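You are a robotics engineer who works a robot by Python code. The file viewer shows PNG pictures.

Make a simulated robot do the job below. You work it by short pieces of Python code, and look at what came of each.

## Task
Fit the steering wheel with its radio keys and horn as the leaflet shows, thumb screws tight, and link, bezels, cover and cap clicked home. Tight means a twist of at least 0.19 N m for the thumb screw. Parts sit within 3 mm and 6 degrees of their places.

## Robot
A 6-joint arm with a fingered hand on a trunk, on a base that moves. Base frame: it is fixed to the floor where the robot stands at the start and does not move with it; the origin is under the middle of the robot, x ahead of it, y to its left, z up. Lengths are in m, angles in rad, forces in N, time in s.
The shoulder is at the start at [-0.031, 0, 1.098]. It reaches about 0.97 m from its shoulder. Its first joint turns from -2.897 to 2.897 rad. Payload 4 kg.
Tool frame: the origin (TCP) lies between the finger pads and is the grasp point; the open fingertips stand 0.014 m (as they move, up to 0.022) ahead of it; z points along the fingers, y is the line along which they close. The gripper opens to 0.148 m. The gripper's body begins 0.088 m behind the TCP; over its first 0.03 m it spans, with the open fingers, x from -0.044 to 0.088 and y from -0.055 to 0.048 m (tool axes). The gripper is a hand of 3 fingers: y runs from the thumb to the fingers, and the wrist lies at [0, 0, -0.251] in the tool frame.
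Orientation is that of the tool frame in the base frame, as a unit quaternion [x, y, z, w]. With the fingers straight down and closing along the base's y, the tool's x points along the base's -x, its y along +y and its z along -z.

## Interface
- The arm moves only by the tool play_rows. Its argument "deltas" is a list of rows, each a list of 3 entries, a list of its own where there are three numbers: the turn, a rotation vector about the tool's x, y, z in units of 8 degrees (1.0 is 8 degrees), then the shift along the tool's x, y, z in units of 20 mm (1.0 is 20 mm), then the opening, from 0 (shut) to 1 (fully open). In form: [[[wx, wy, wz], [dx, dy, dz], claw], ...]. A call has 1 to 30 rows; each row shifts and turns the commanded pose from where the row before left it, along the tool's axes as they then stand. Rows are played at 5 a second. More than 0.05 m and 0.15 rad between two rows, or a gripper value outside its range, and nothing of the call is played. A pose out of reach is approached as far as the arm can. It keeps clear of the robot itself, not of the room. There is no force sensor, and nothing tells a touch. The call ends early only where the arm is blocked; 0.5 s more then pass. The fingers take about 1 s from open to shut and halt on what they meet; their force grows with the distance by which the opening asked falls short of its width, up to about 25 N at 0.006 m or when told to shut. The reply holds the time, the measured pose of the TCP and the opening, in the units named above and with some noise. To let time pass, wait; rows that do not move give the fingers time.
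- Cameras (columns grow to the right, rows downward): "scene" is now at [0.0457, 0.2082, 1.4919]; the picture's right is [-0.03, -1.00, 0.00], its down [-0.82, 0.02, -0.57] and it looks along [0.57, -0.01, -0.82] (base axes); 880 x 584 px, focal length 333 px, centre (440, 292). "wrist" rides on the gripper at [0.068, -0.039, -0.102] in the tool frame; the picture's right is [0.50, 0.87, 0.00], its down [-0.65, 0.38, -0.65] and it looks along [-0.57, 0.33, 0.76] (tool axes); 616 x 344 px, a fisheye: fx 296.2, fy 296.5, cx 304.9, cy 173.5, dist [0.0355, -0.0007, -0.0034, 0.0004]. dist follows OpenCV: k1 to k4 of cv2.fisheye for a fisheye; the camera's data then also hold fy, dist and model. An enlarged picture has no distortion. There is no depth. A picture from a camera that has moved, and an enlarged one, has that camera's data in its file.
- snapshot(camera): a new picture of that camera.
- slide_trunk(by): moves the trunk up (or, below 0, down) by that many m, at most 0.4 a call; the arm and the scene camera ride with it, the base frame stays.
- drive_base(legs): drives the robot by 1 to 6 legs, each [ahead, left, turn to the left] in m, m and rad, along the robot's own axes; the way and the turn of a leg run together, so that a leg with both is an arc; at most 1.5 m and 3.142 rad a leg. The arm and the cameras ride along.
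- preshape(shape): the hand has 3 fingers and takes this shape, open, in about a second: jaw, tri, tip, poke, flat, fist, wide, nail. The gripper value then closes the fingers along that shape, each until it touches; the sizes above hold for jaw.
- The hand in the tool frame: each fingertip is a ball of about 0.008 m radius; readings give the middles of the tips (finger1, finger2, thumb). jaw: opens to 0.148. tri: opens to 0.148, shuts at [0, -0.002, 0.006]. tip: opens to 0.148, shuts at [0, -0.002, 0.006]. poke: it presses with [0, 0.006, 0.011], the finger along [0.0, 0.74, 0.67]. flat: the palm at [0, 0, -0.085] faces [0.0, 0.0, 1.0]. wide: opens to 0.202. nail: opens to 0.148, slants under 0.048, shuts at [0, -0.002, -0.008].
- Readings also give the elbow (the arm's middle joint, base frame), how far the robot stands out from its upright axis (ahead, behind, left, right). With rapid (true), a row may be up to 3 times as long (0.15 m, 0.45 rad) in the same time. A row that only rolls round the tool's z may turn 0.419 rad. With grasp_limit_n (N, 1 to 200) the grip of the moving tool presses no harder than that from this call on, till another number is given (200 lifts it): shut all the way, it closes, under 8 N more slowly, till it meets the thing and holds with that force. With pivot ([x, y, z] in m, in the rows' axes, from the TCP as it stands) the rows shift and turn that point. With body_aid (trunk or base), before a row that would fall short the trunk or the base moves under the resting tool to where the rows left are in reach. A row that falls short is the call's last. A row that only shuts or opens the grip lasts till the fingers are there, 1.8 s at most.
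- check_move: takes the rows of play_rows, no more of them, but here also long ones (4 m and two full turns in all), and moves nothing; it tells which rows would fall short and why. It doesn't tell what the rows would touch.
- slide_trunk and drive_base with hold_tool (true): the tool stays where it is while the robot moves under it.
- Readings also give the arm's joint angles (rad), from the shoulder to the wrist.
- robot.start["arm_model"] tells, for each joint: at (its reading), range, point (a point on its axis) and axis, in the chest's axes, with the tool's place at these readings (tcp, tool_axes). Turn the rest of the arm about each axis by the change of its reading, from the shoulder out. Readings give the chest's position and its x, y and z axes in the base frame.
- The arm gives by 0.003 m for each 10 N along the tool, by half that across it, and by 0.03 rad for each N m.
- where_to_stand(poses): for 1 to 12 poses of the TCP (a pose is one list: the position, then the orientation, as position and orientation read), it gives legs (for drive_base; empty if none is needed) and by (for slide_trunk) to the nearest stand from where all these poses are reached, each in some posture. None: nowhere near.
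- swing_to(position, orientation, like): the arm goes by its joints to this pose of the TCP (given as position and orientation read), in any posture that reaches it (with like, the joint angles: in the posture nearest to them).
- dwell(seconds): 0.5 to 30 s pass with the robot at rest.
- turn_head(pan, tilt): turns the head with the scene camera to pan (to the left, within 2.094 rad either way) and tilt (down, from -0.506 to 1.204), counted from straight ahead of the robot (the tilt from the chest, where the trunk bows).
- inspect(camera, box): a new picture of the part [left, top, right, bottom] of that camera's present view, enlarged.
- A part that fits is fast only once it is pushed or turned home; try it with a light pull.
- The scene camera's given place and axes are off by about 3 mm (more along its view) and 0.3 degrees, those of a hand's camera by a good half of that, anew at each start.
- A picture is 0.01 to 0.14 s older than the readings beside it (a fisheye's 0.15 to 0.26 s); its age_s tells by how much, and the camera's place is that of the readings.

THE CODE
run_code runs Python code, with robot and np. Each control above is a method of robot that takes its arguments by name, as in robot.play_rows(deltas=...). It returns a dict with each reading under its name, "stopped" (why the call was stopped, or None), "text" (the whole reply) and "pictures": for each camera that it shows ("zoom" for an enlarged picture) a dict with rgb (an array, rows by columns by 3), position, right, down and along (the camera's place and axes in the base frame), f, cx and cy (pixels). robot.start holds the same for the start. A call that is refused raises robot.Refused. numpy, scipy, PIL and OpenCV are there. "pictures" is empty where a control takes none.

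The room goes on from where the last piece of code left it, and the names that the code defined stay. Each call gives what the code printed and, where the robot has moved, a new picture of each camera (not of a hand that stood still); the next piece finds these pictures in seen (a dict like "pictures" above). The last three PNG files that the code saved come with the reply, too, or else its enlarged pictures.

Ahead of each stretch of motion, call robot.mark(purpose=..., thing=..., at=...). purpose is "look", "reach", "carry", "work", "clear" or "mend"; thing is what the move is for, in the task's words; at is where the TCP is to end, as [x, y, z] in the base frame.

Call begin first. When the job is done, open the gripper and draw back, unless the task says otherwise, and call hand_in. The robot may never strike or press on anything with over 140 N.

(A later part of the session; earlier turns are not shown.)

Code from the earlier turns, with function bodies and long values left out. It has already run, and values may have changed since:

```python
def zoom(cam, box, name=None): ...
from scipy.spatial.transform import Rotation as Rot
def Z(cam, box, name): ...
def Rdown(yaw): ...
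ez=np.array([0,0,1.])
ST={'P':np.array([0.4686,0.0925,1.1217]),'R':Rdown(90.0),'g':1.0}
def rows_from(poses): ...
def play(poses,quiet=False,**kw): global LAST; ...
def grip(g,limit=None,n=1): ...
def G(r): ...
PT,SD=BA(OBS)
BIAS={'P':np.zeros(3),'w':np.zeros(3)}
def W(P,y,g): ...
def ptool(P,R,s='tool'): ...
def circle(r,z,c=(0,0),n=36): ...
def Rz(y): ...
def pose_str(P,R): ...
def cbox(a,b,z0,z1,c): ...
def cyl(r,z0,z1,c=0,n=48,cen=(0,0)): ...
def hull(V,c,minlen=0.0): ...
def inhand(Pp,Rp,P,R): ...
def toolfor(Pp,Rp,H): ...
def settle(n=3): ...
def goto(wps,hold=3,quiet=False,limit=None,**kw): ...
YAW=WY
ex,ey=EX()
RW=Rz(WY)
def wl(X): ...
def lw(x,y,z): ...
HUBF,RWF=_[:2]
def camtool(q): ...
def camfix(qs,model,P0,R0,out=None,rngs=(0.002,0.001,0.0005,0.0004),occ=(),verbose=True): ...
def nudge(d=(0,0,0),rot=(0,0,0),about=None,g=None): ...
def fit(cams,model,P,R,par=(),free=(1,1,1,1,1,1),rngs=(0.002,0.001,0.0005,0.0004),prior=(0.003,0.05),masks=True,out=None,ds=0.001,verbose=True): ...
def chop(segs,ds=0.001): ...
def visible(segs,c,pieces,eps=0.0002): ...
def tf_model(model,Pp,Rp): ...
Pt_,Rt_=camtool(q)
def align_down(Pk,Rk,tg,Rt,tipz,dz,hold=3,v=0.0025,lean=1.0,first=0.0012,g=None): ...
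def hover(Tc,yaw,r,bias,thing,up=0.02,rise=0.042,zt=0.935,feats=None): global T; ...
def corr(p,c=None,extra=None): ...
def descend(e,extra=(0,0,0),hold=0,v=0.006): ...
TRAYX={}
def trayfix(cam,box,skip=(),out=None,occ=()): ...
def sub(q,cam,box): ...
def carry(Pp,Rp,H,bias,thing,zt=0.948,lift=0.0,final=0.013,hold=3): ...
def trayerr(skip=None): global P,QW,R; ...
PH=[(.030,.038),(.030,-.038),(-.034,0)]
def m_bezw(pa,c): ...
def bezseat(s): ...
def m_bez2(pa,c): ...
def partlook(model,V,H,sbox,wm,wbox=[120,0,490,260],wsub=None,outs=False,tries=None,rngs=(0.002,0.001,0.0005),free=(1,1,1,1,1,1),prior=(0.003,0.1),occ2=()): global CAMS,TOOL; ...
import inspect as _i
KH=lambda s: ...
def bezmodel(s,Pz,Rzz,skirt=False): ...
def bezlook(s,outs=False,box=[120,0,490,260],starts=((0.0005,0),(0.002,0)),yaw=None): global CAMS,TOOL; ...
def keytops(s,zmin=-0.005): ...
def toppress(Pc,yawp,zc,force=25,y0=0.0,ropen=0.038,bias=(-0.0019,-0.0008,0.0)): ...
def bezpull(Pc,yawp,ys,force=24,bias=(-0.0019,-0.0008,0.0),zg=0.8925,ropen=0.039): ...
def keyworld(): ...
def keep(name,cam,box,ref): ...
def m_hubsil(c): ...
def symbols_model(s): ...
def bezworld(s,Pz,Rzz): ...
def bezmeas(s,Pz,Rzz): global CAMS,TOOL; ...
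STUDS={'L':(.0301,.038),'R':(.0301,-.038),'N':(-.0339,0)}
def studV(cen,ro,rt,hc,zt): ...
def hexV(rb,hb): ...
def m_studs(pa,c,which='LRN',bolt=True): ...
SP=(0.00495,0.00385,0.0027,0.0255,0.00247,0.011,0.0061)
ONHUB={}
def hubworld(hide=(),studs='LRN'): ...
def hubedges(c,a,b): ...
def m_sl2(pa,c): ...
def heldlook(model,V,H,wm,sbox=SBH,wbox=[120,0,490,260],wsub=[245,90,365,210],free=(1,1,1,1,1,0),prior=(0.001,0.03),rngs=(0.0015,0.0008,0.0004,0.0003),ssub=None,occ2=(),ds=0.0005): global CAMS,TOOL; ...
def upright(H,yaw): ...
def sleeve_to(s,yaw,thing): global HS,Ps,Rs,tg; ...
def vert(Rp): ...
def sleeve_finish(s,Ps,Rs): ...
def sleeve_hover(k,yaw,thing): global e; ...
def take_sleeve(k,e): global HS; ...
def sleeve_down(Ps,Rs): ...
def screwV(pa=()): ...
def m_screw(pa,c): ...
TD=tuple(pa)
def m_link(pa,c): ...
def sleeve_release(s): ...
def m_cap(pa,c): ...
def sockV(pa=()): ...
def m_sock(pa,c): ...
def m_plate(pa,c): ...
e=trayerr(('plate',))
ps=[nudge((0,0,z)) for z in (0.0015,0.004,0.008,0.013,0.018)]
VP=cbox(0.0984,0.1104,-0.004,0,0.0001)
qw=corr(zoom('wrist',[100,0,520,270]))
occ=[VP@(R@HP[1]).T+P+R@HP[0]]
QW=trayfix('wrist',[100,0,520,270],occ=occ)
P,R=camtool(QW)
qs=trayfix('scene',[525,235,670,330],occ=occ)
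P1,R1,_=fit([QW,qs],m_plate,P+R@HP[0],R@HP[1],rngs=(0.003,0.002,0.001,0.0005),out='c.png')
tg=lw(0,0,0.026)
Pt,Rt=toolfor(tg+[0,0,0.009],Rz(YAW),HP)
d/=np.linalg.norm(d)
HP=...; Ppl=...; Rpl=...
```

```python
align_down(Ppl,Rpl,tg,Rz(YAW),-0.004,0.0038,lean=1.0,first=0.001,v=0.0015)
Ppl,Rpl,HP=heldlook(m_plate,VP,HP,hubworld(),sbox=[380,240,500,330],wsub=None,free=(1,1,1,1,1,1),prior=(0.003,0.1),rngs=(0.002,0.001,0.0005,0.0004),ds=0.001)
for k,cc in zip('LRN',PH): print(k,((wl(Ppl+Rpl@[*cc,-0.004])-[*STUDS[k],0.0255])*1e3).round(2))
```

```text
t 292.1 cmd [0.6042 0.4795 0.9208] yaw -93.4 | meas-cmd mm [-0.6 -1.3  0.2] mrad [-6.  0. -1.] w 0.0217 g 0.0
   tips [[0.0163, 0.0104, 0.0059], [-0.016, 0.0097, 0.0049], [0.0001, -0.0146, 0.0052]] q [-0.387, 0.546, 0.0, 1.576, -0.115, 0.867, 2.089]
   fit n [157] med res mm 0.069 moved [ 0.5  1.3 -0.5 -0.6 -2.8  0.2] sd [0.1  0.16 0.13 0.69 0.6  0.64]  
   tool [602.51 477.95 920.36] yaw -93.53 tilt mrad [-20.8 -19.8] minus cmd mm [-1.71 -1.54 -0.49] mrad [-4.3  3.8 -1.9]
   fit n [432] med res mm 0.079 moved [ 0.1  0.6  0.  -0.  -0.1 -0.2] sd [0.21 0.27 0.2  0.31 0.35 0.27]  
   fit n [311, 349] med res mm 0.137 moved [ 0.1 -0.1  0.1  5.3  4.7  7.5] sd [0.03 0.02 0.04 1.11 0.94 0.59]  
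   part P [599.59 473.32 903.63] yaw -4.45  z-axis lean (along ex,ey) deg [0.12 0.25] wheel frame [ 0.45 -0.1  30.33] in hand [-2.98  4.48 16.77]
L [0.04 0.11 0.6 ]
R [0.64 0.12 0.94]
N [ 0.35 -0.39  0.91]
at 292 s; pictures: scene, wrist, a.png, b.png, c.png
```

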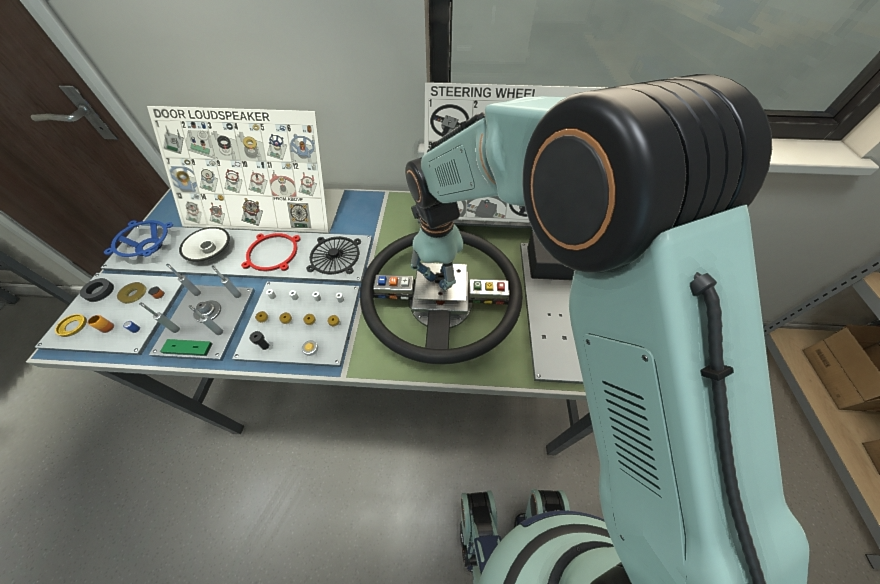

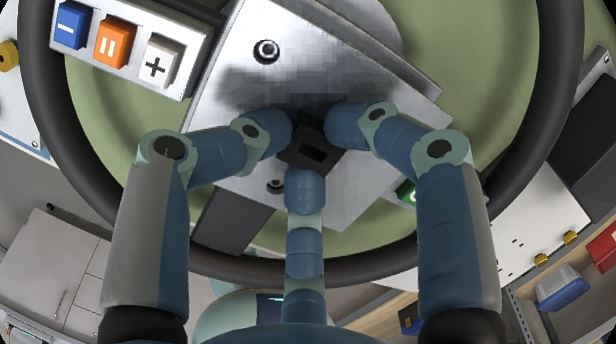

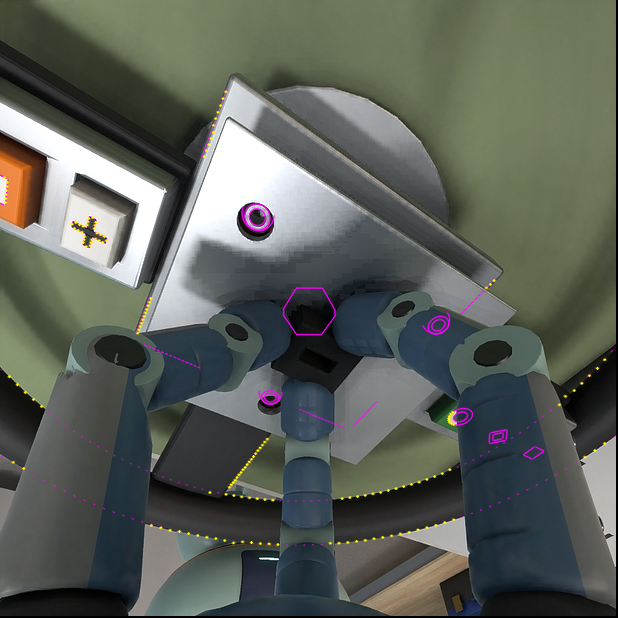

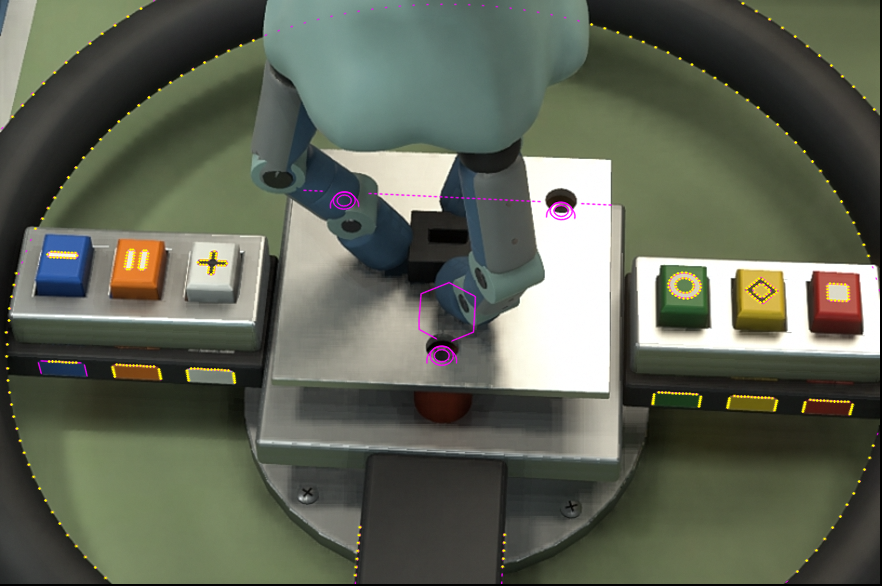

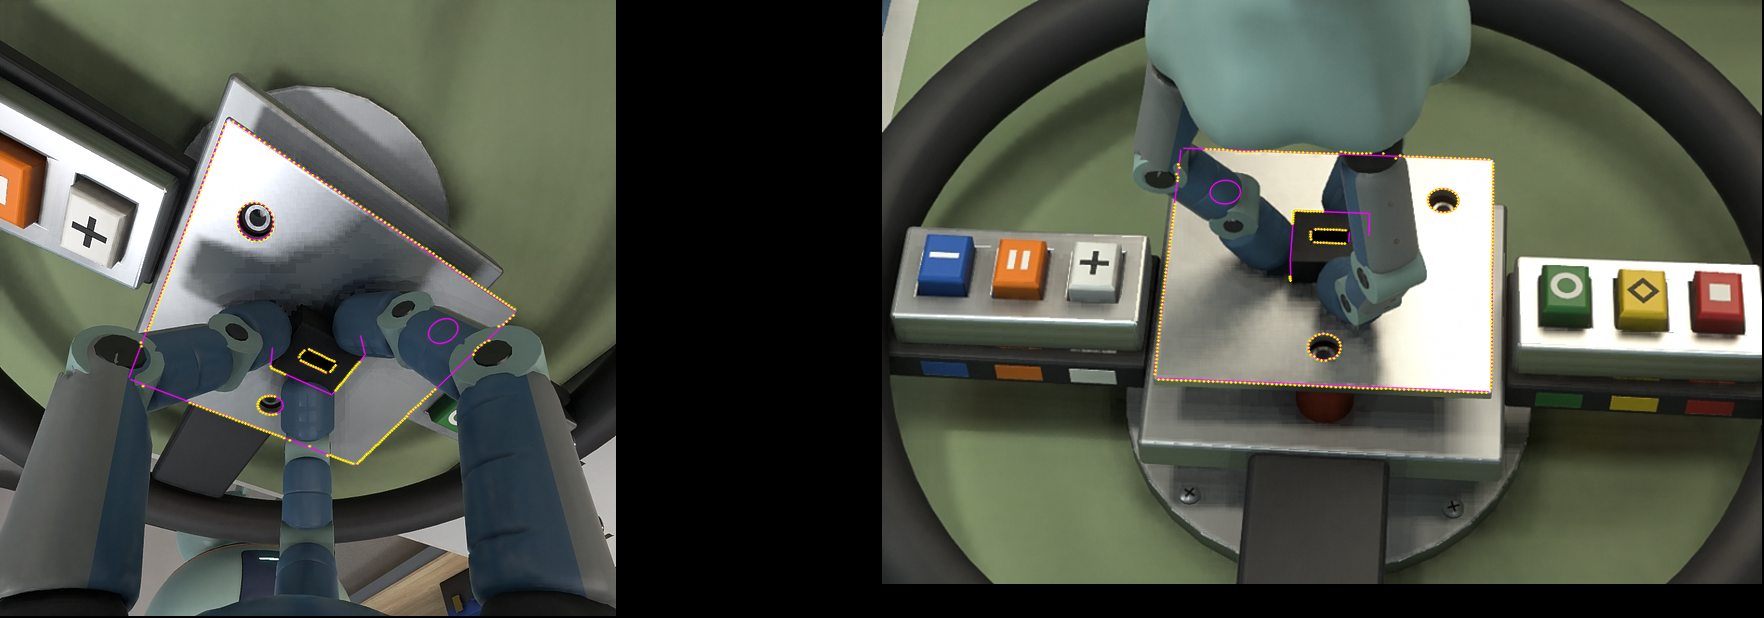

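```python
Rt_=Rot.from_rotvec(0.7*Rot.from_matrix(Rz(YAW)@Rpl.T).as_rotvec()).as_matrix()@Rpl
align_down(Ppl,Rpl,tg+ex*0.0001,Rt_,-0.004,0.005,lean=0.5,first=0.0008,v=0.0015)
Ppl,Rpl,HP=heldlook(m_plate,VP,HP,hubworld(),sbox=[380,240,500,330],wsub=None,free=(1,1,1,1,1,1),prior=(0.003,0.1),rngs=(0.002,0.001,0.0005,0.0004),ds=0.001)
for k,cc in zip('LRN',PH): print(k,((wl(Ppl+Rpl@[*cc,0])-[*STUDS[k],0.0])*1e3).round(2))
```

```text
t 293.6 cmd [0.6039 0.4796 0.9159] yaw -93.7 | meas-cmd mm [-0.8 -1.4 -0.8] mrad [2. 3. 1.] w 0.0211 g 0.0
   tips [[0.0163, 0.0104, 0.0059], [-0.016, 0.0097, 0.0049], [0.0001, -0.0146, 0.0052]] q [-0.382, 0.55, 0.0, 1.581, -0.105, 0.853, 2.079]
   fit n [144] med res mm 0.065 moved [ 0.6 -1.  -0.4 -2.3 -3.1  0.2] sd [0.1  0.18 0.16 0.76 0.6  0.72]  
   tool [602.48 477.9  916.23] yaw -93.55 tilt mrad [-11.8 -19.9] minus cmd mm [-1.42 -1.69  0.37] mrad [3.3 4.5 3.2]
   fit n [434] med res mm 0.075 moved [ 0.1  0.6  0.1  0.  -0.1 -0.2] sd [0.21 0.27 0.2  0.31 0.34 0.27]  
   fit n [308, 355] med res mm 0.144 moved [ -0.1   0.1  -0.2 -15.5  -5.1  -2.9] sd [0.02 0.02 0.04 1.05 0.8  0.57]  
   part P [599.5  473.52 899.23] yaw -4.64  z-axis lean (along ex,ey) deg [-0.21  0.6 ] wheel frame [ 0.34  0.09 25.93] in hand [-3.06  4.37 16.99]
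L [ 0.07  0.23 25.64]
R [ 0.42  0.23 26.44]
N [ 0.24 -0.07 25.81]
at 294 s; pictures: scene, wrist, a.png, b.png, c.png
```

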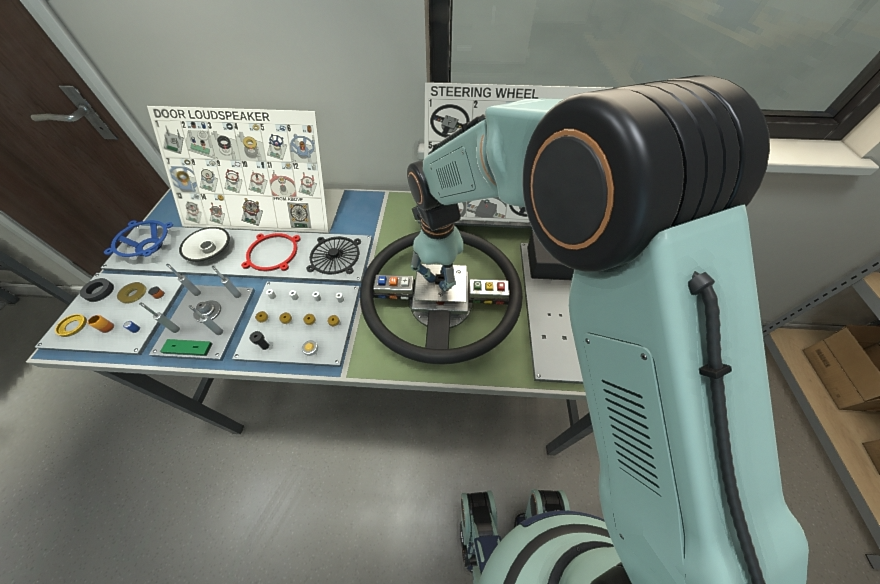

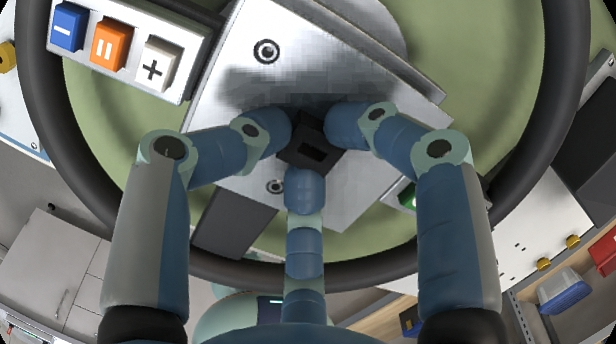

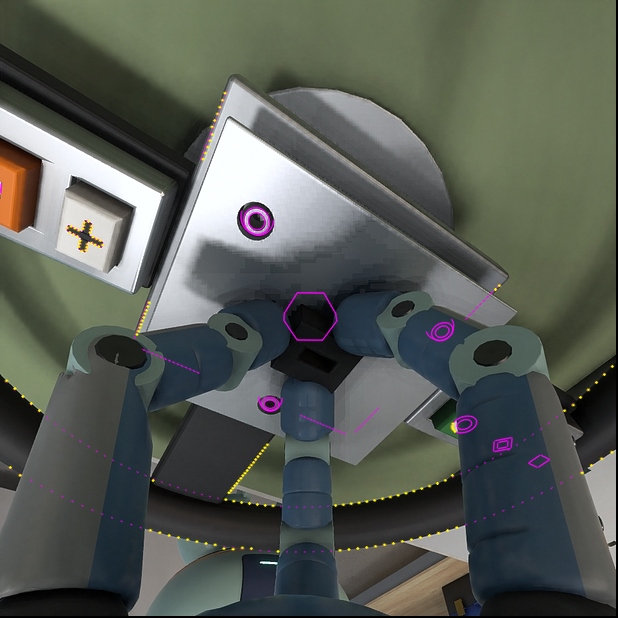

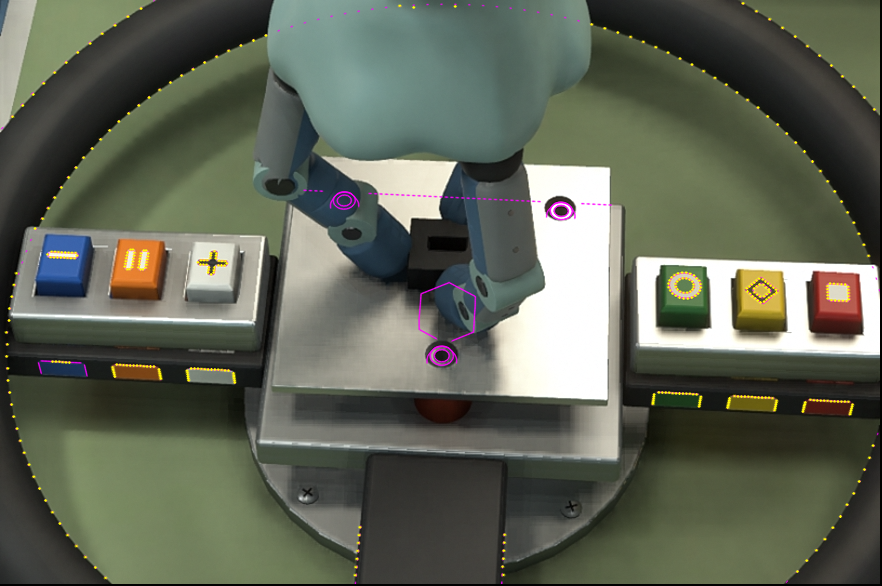

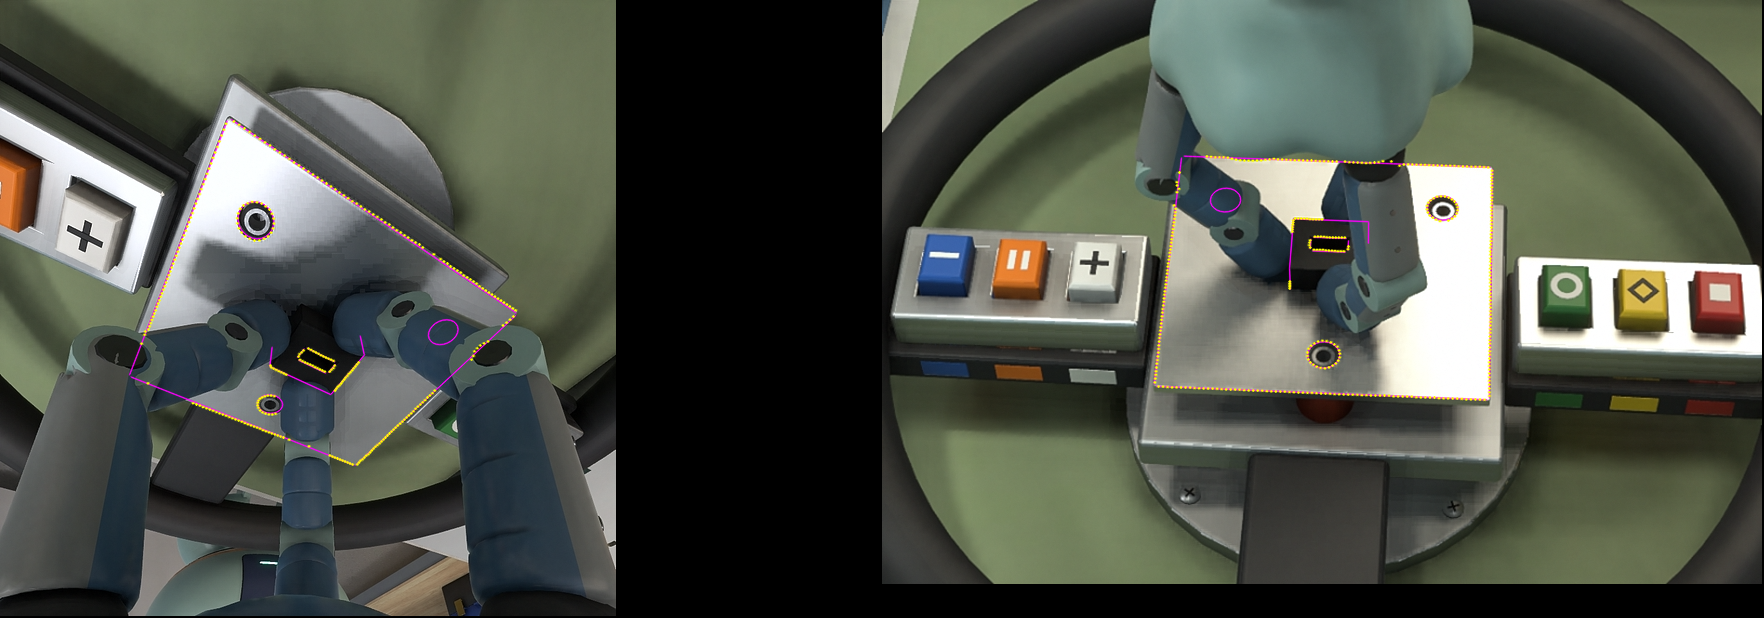

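```python
robot.mark(purpose='clear',thing='horn plate',at=(ST['P']+[0,0,0.03]).tolist())
grip(G(0.028),limit=25)
PLATE=(lw(0.0002,0.0001,0.0259),Rz(YAW+0.15))
ONHUB['plate']=(PLATE[0],PLATE[1],VP,None)
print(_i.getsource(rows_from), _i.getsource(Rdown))
e=hover(np.r_[PT['t3'][:2],0.8524],50,0.028,(-0.0014,-0.0018,0.0),'first thumb screw',up=0.016,rise=0.026,zt=0.94)
P1,R1,_=fit([sub(QW,'wrist',[245,60,365,180])],m_screw,PT['t3'],np.eye(3),free=(1,1,0,0,0,0),rngs=(0.003,0.002,0.001,0.0005,0.0004),out='c.png'); print(pose_str(P1,R1),((P1-PT['t3'])*1e3).round(2))
Z('scene',[400,250,480,315],'a'); Z('scene',[505,140,610,185],'b')
```

```text
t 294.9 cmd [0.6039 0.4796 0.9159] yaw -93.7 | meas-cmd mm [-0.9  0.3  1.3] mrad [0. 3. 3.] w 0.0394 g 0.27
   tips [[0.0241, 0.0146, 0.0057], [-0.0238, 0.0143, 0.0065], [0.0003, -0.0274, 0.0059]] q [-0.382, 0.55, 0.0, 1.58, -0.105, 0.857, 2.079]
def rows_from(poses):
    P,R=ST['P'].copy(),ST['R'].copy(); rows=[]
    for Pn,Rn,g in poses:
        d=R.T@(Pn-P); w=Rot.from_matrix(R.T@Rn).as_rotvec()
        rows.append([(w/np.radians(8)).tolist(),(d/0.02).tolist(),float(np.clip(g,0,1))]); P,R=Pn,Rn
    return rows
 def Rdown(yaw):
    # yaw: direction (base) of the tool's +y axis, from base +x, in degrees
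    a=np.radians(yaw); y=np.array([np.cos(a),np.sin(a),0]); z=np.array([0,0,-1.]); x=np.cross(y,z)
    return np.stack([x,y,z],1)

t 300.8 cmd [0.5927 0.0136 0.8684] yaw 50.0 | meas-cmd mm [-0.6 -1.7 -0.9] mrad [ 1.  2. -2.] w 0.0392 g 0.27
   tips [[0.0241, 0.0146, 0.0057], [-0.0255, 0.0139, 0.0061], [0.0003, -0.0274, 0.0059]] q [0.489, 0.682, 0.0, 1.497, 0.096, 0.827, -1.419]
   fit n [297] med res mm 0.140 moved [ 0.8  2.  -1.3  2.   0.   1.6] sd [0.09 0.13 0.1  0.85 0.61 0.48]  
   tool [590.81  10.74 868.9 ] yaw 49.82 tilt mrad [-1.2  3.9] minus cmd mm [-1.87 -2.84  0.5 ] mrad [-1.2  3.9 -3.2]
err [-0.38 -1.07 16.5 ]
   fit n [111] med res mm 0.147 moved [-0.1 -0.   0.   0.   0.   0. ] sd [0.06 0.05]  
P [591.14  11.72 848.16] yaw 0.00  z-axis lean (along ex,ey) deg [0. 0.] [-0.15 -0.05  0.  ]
at 301 s; pictures: scene, wrist, c.png, a.png, b.png
```

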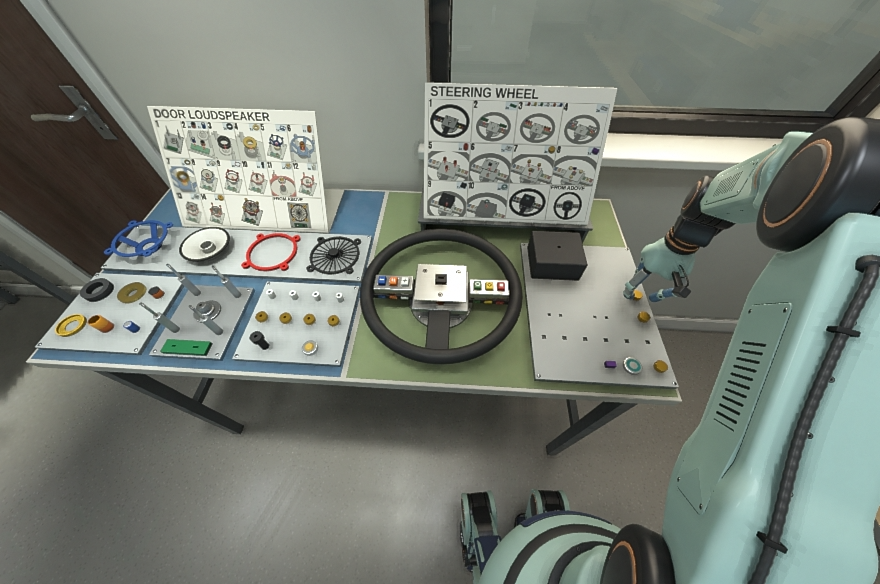

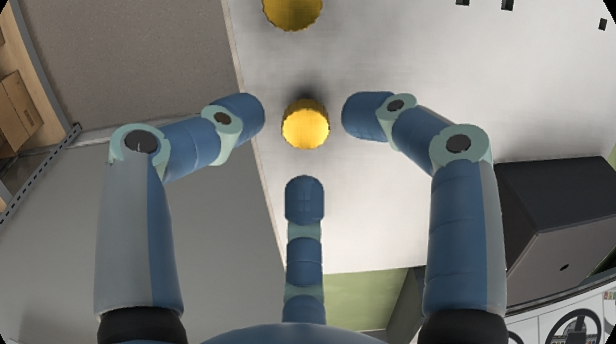

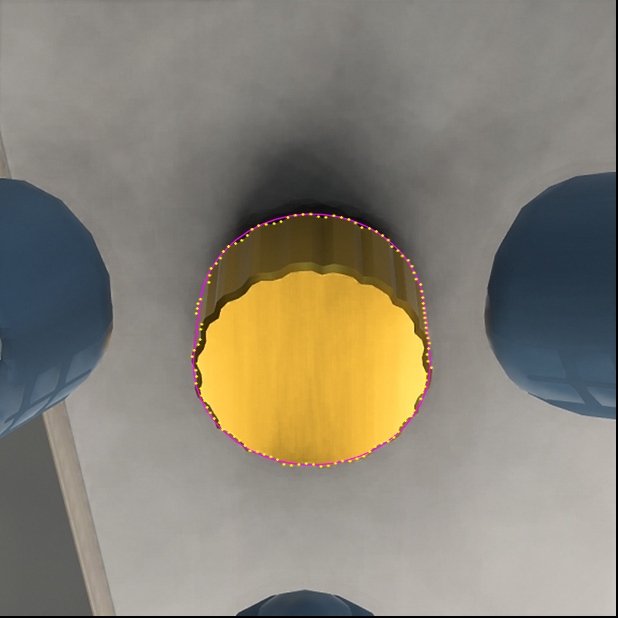

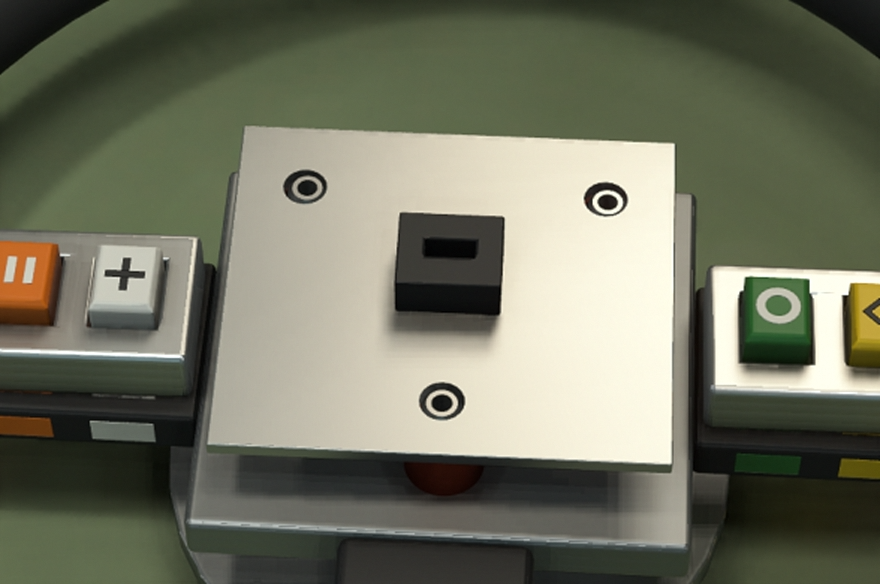

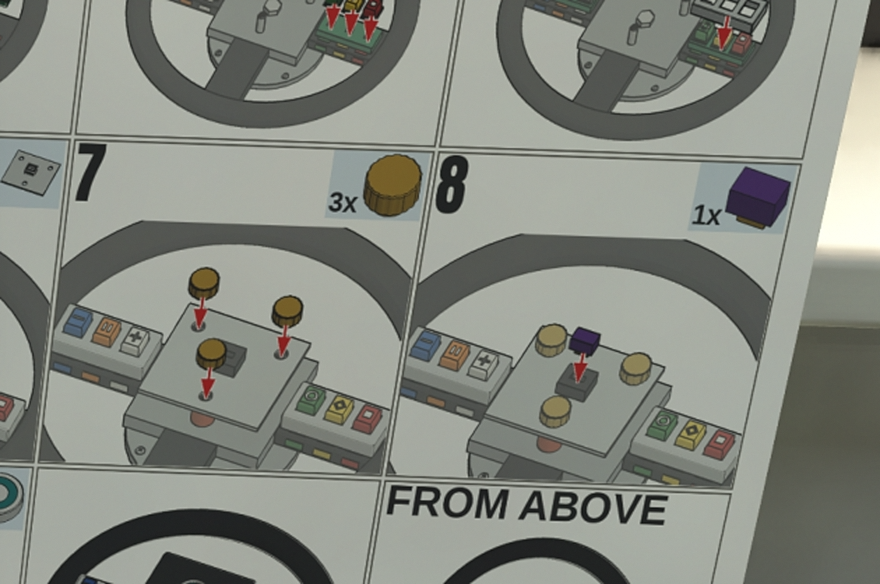

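```python
del ONHUB['plate']
ONHUB['plate']=(PLATE[0],PLATE[1],VP,None)
def m_studtops(pa,c,which='LRN'): return sum((circle(SP[1],SP[3],STUDS[k],24)+circle(SP[4],SP[3],STUDS[k],16) for k in which),[])
qs,=camfix([corr(zoom('scene',[380,240,500,330]))],lambda pa,c:hubworld()(pa,c)+m_studtops((),c),HUBF,RWF,rngs=(0.0015,0.0008,0.0004))
q=sub(qs,'scene',[405,255,475,312])
P2,R2,_=fit([q],m_plate,*PLATE,free=(1,1,0,0,0,1),rngs=(0.001,0.0005,0.0004),out='a.png'); print(pose_str(P2,R2),(wl(P2)*1e3).round(2)); PLATE=(P2,R2)
e=e-RW.T@(P1-PT['t3']); PT['t3']=P1
VT=np.vstack(screwV())
def take_screw(k,e):
    global HT
    descend(e,extra=(0,0,0.0008),hold=1); grip(0,limit=8); play(settle(2))
    trayerr((k,)); q=sub(QW,'wrist',[245,90,365,210])
    P1,R1,_=fit([q],m_scr2,np.r_[P[:2],PT[k][2]+0.0003],np.eye(3),free=(1,1,0,0,0,0),rngs=(0.002,0.001,0.0005,0.0004),prior=(0.001,0.03),ds=0.0005,out='c.png'); print(pose_str(P1,R1))
    HT=inhand(P1,R1,P,R); print('in hand',(HT[0]*1e3).round(2)); del TRAYX[k]
def m_scr2(pa,c):
    r,h,rc,hc=pa if len(pa) else TD
    return chop(hull(cyl(r,-h,0,0.0005),c))+[s for s in circle(r-0.0005,0,n=48) if np.dot((s[0]+s[1])[:2]/2,c[:2]-(s[0]+s[1])[:2]/2)>0.0004]
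take_screw('t3',e)
```

```text
fit n [578] med res mm 0.078 moved [ 0.2  0.7  0.1 -0.1  0.1 -0.2] sd [0.19 0.27 0.19 0.3  0.31 0.26]  
   fit n [448] med res mm 0.093 moved [ 0.1 -0.1  0.   0.   0.   4.4] sd [0.03 0.02 0.63]  
P [599.44 473.49 899.19] yaw -4.50  z-axis lean (along ex,ey) deg [0. 0.] [ 0.29  0.05 25.9 ]
t 303.5 cmd [0.593  0.0146 0.8527] yaw 50.0 | meas-cmd mm [-0.1 -1.2 -0.6] mrad [ 1.  2. -2.] w 0.0205 g 0
   tips [[0.0154, 0.0081, 0.0057], [-0.0152, 0.0077, 0.0057], [-0.0005, -0.0176, 0.0066]] q [0.483, 0.707, 0.0, 1.503, 0.098, 0.799, -1.419]
t 304.0 cmd [0.593  0.0146 0.8527] yaw 50.0 | meas-cmd mm [-0.1 -1.3 -0.5] mrad [ 1.  2. -2.] w 0.0204 g 0
   tips [[0.0154, 0.0081, 0.0057], [-0.0152, 0.0077, 0.0057], [-0.0005, -0.0176, 0.0066]] q [0.483, 0.707, 0.0, 1.503, 0.098, 0.799, -1.419]
   fit n [165] med res mm 0.139 moved [2.  1.5 0.9 0.8 0.3 1.4] sd [0.1  0.14 0.12 1.07 0.79 0.55]  
   tool [590.93  11.91 853.11] yaw 49.85 tilt mrad [-1.4  3.3] minus cmd mm [-2.08 -2.65  0.41] mrad [-1.4  3.3 -2.6]
err [-0.37  0.11  0.71]
   fit n [147] med res mm 0.140 moved [ 0.4 -0.1  0.   0.   0.   0. ] sd [0.05 0.05]  
P [591.3   11.8  848.46] yaw 0.00  z-axis lean (along ex,ey) deg [0. 0.]
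in hand [-0.37  0.17  4.65]
at 304 s; pictures: scene, wrist, a.png, c.png
```

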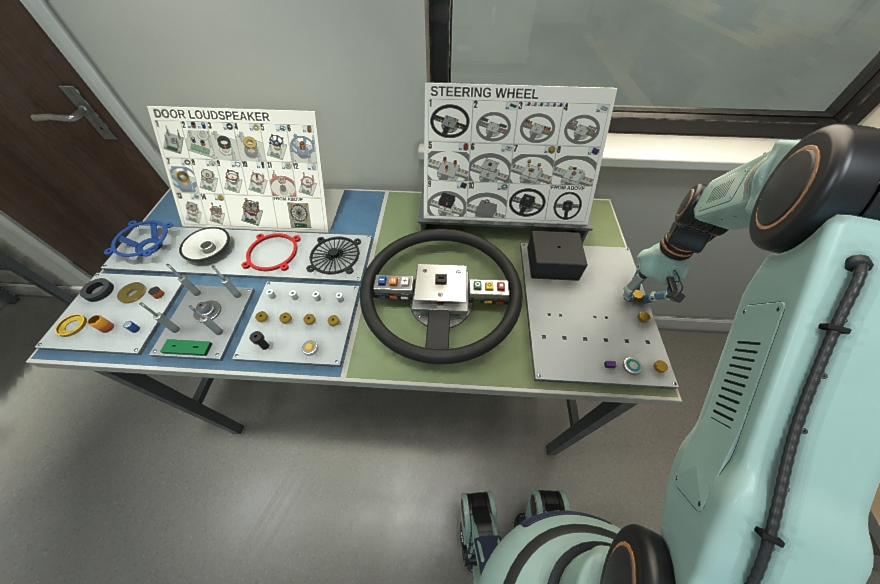

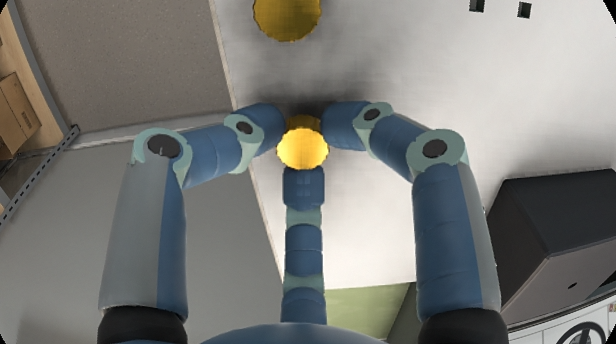

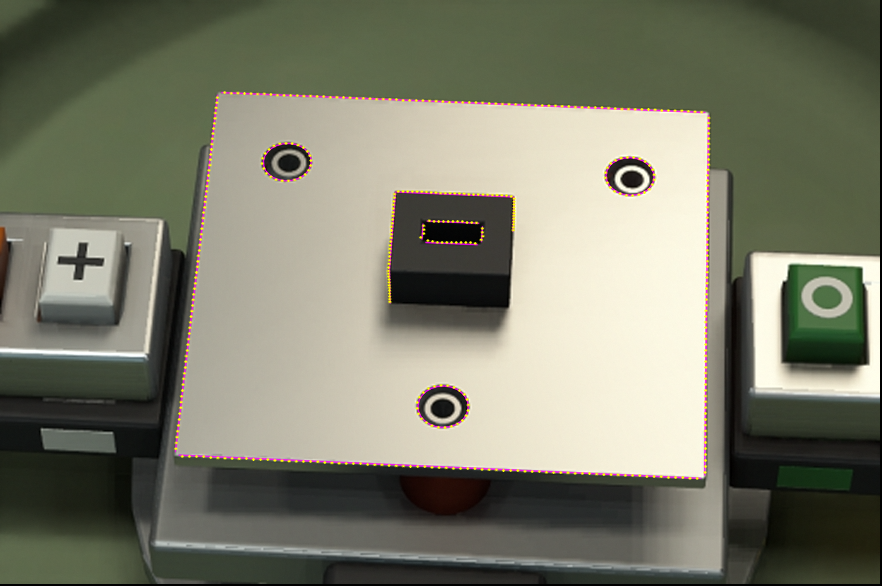

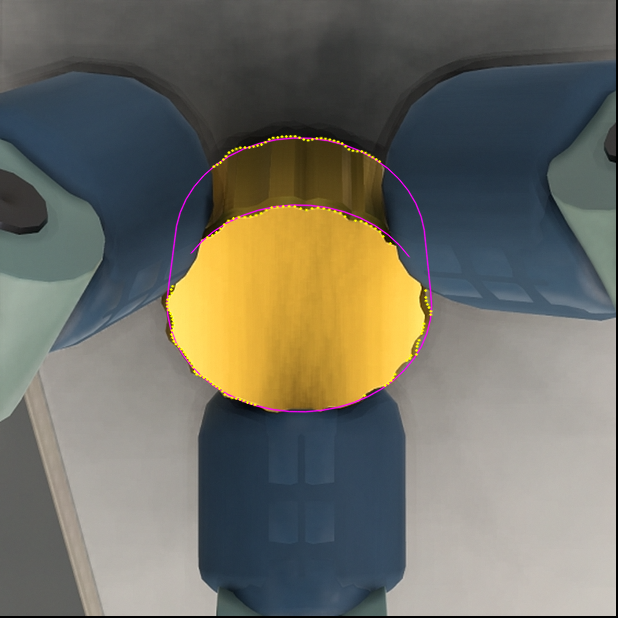

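```python
robot.mark(purpose='carry',thing='first thumb screw',at=lw(0.0301,0.038,0.055).tolist())
ps=[nudge((0,0,z)) for z in (0.002,0.006,0.012,0.019,0.025)]
play(ps+[ps[-1]]*2)
Z('scene',[615,268,675,312],'a'); Z('wrist',[245,50,365,170],'b')
```

```text
t 305.5 cmd [0.593  0.0146 0.8777] yaw 50.0 | meas-cmd mm [-0.9 -0.3 -0.8] mrad [ 1.  2. -2.] w 0.0204 g 0
   tips [[0.0154, 0.0081, 0.0057], [-0.0152, 0.0077, 0.0057], [-0.0005, -0.0176, 0.0066]] q [0.487, 0.665, 0.0, 1.499, 0.094, 0.845, -1.415]
at 306 s; pictures: scene, wrist, a.png, b.png
```

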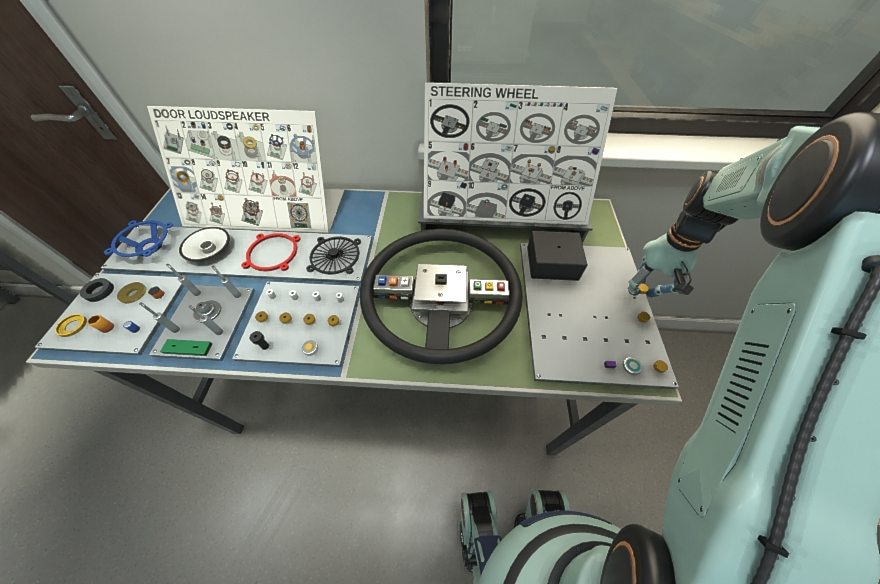

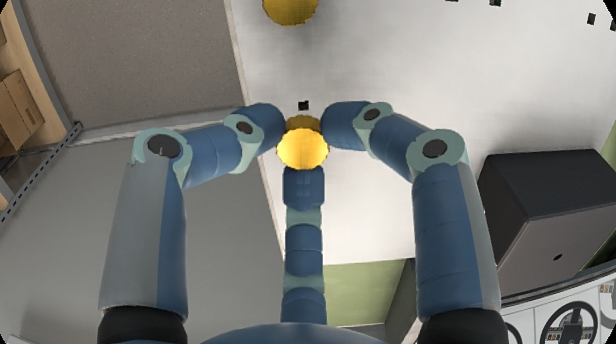

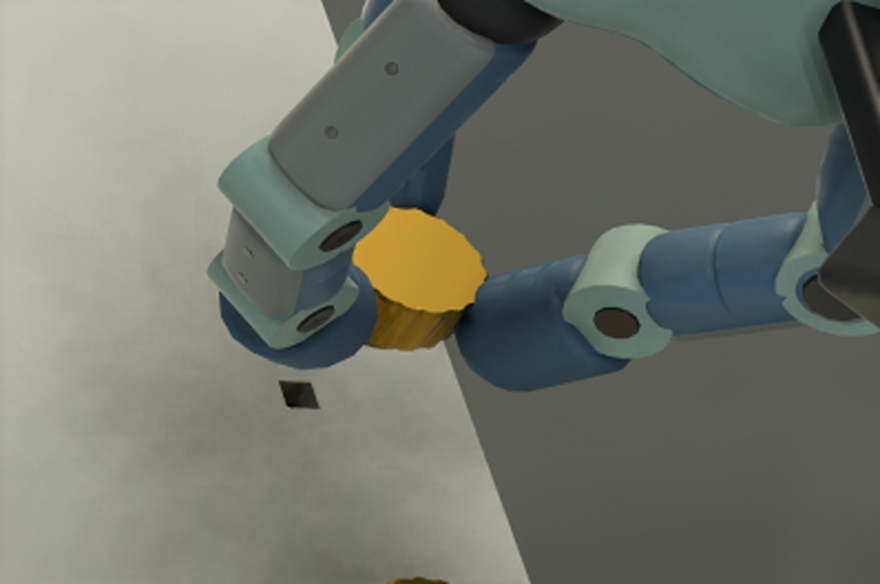

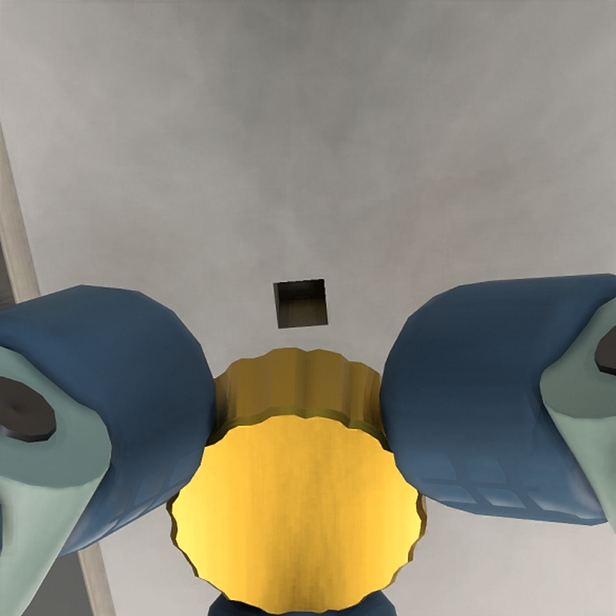

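```python
def plateworld(studs='LRN',screws=()):
    base=hubworld(hide=[sockV()@PLATE[1].T+PLATE[0]]); fp=tf_model(m_plate,*PLATE)
    hs=[(VT+lw(*STUDS[k],0.0418)-HUBF)@RWF for k in screws]; Vs=(sockV()@PLATE[1].T+PLATE[0]-HUBF)@RWF
    def f(pa,c):
        S=base(pa,c)+fp(c)+visible(chop(m_studtops((),c,studs),0.001),c,[Vs])
        return visible(S,c,hs) if hs else S
    return f
ONHUB['plate']=(PLATE[0],PLATE[1],VP,None); DONE=[]
def screw_look(s):
    global Pt_,Rt_,HT
    Pt_,Rt_,HT=heldlook(m_scr2,VT,HT,plateworld(screws=DONE),sbox=[385,245,495,325],rngs=(0.0015,0.0008,0.0005),prior=(0.001,0.02),ssub={'L':[410,250,445,280],'R':[443,252,478,282],'N':[423,274,458,304]}[s])
    print('tip off',(RW.T@(Pt_+Rt_@[0,0,-0.0208]-lw(*STUDS[s],0.0255))*1e3).round(2))
def screw_to(s,yaw,thing,lift=0.0,h=0.0505):
    global tg
    tg=lw(*STUDS[s],0.0418)
    carry(lw(*STUDS[s],h),upright(HT,yaw),HT,(-0.0016,-0.0012,0.0),thing,zt=0.950,lift=lift,final=0.008)
    screw_look(s)
screw_to('L',189,'first thumb screw')
```

```text
t 311.4 cmd [0.6342 0.5096 0.9284] yaw -171.0 | meas-cmd mm [ 0.5 -1.1 -0.8] mrad [-1. -5. -1.] w 0.0202 g 0.0
   tips [[0.0147, 0.0087, 0.0057], [-0.0152, 0.0077, 0.0057], [-0.0005, -0.0176, 0.0066]] q [-0.405, 0.634, 0.0, 1.382, -0.079, 0.979, -2.852]
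   fit n [467] med res mm 0.173 moved [ 1.3  1.4 -0.1 -1.   0.5  1. ] sd [0.1  0.11 0.06 0.61 0.51 0.48]  
   tool [633.35 507.62 927.96] yaw -171.15 tilt mrad [-2.2 -7.7] minus cmd mm [-0.85 -2.   -0.49] mrad [-1.  -4.3 -2.6]
   fit n [794] med res mm 0.099 moved [-0.4  0.6  0.3 -0.1 -0.6 -0.2] sd [0.21 0.27 0.21 0.32 0.34 0.27]  
   fit n [141, 155] med res mm 0.115 moved [  0.3  -0.1   0.6 -21.3  12.7   0. ] sd [0.04 0.04 0.05 6.   5.99]  
   part P [633.41 507.88 923.89] yaw 139.01  z-axis lean (along ex,ey) deg [0.37 1.32] wheel frame [31.2  37.22 50.6 ] in hand [-0.26 -0.07  4.07]
tip off [ 0.96 -1.26  4.3 ]
at 311 s; pictures: scene, wrist, a.png, b.png, c.png
```

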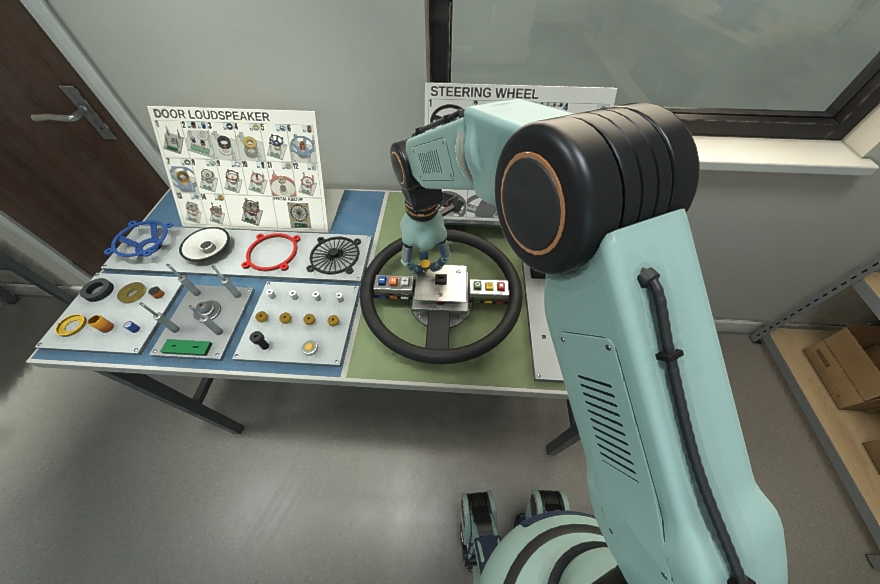

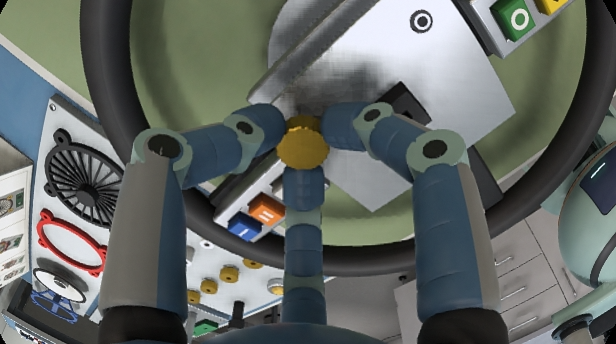

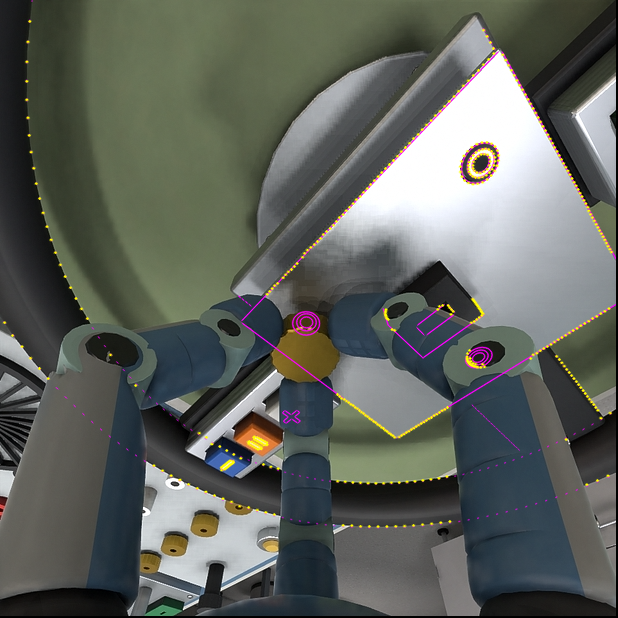

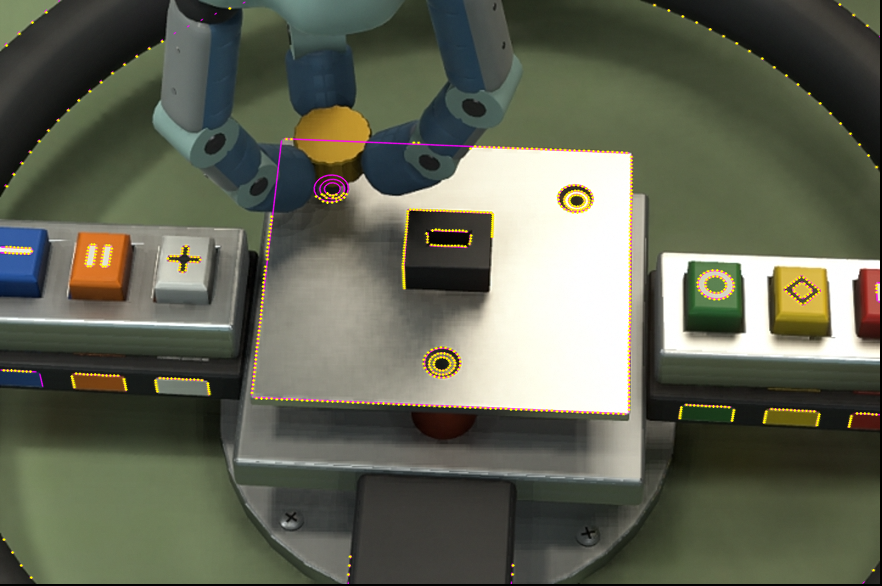

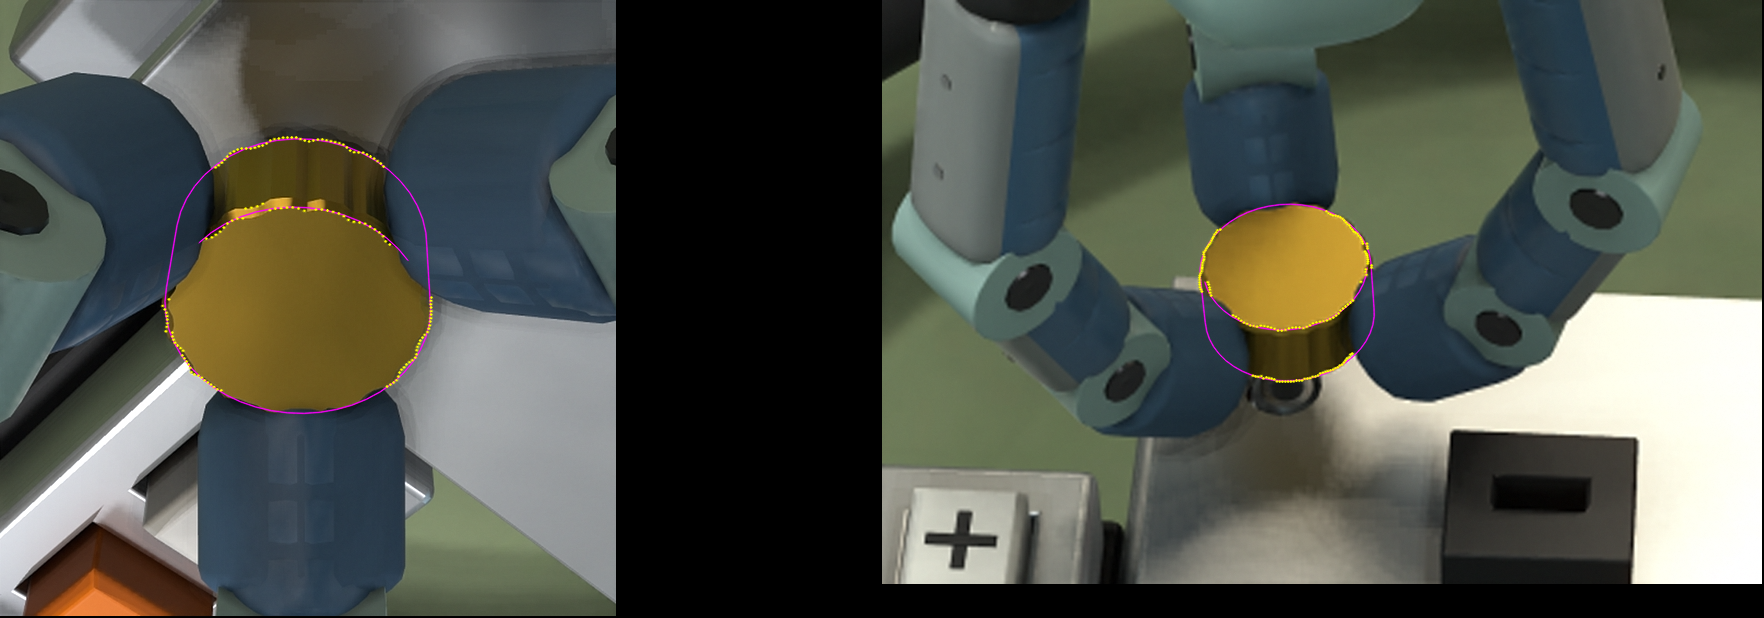

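```python
def half(Rp,f=0.5):
    z=Rp[:,2]; return Rot.from_rotvec(np.cross(z,ez)*(1-f)).as_matrix()@Rp
Rh=half(Rt_)
align_down(Pt_,Rh,tg,vert(Rh),-0.0208,0.0032,lean=1.0,first=0.001,v=0.0015)
screw_look('L')
```

```text
t 312.7 cmd [0.6332 0.5104 0.9253] yaw -171.0 | meas-cmd mm [ 1.2 -1.1 -1.8] mrad [-4. -0. -4.] w 0.0202 g 0.0
   tips [[0.014, 0.0083, 0.0064], [-0.0152, 0.0077, 0.0057], [-0.0005, -0.0176, 0.0066]] q [-0.403, 0.635, 0.0, 1.389, -0.07, 0.965, -2.857]
   fit n [458] med res mm 0.144 moved [ 1.2  1.9 -0.4 -0.9  1.   0.7] sd [0.09 0.11 0.06 0.6  0.5  0.41]  
   tool [632.55 508.47 924.36] yaw -171.22 tilt mrad [ 7.  -8.7] minus cmd mm [-0.61 -1.98 -0.91] mrad [-3.1 -1.  -3.9]
   fit n [772] med res mm 0.099 moved [-0.5  0.6  0.3 -0.1 -0.6 -0.2] sd [0.21 0.27 0.21 0.32 0.35 0.27]  
   fit n [139, 155] med res mm 0.123 moved [ 0.2  0.  -0.1 -5.8 12.7  0. ] sd [0.04 0.04 0.06 6.26 6.16]  
   part P [632.82 508.81 920.22] yaw 138.93  z-axis lean (along ex,ey) deg [1.06 1.18] wheel frame [30.53 38.1  46.93] in hand [-0.28 -0.29  4.15]
tip off [ 0.05 -0.33  0.63]
at 313 s; pictures: scene, wrist, a.png, b.png, c.png
```

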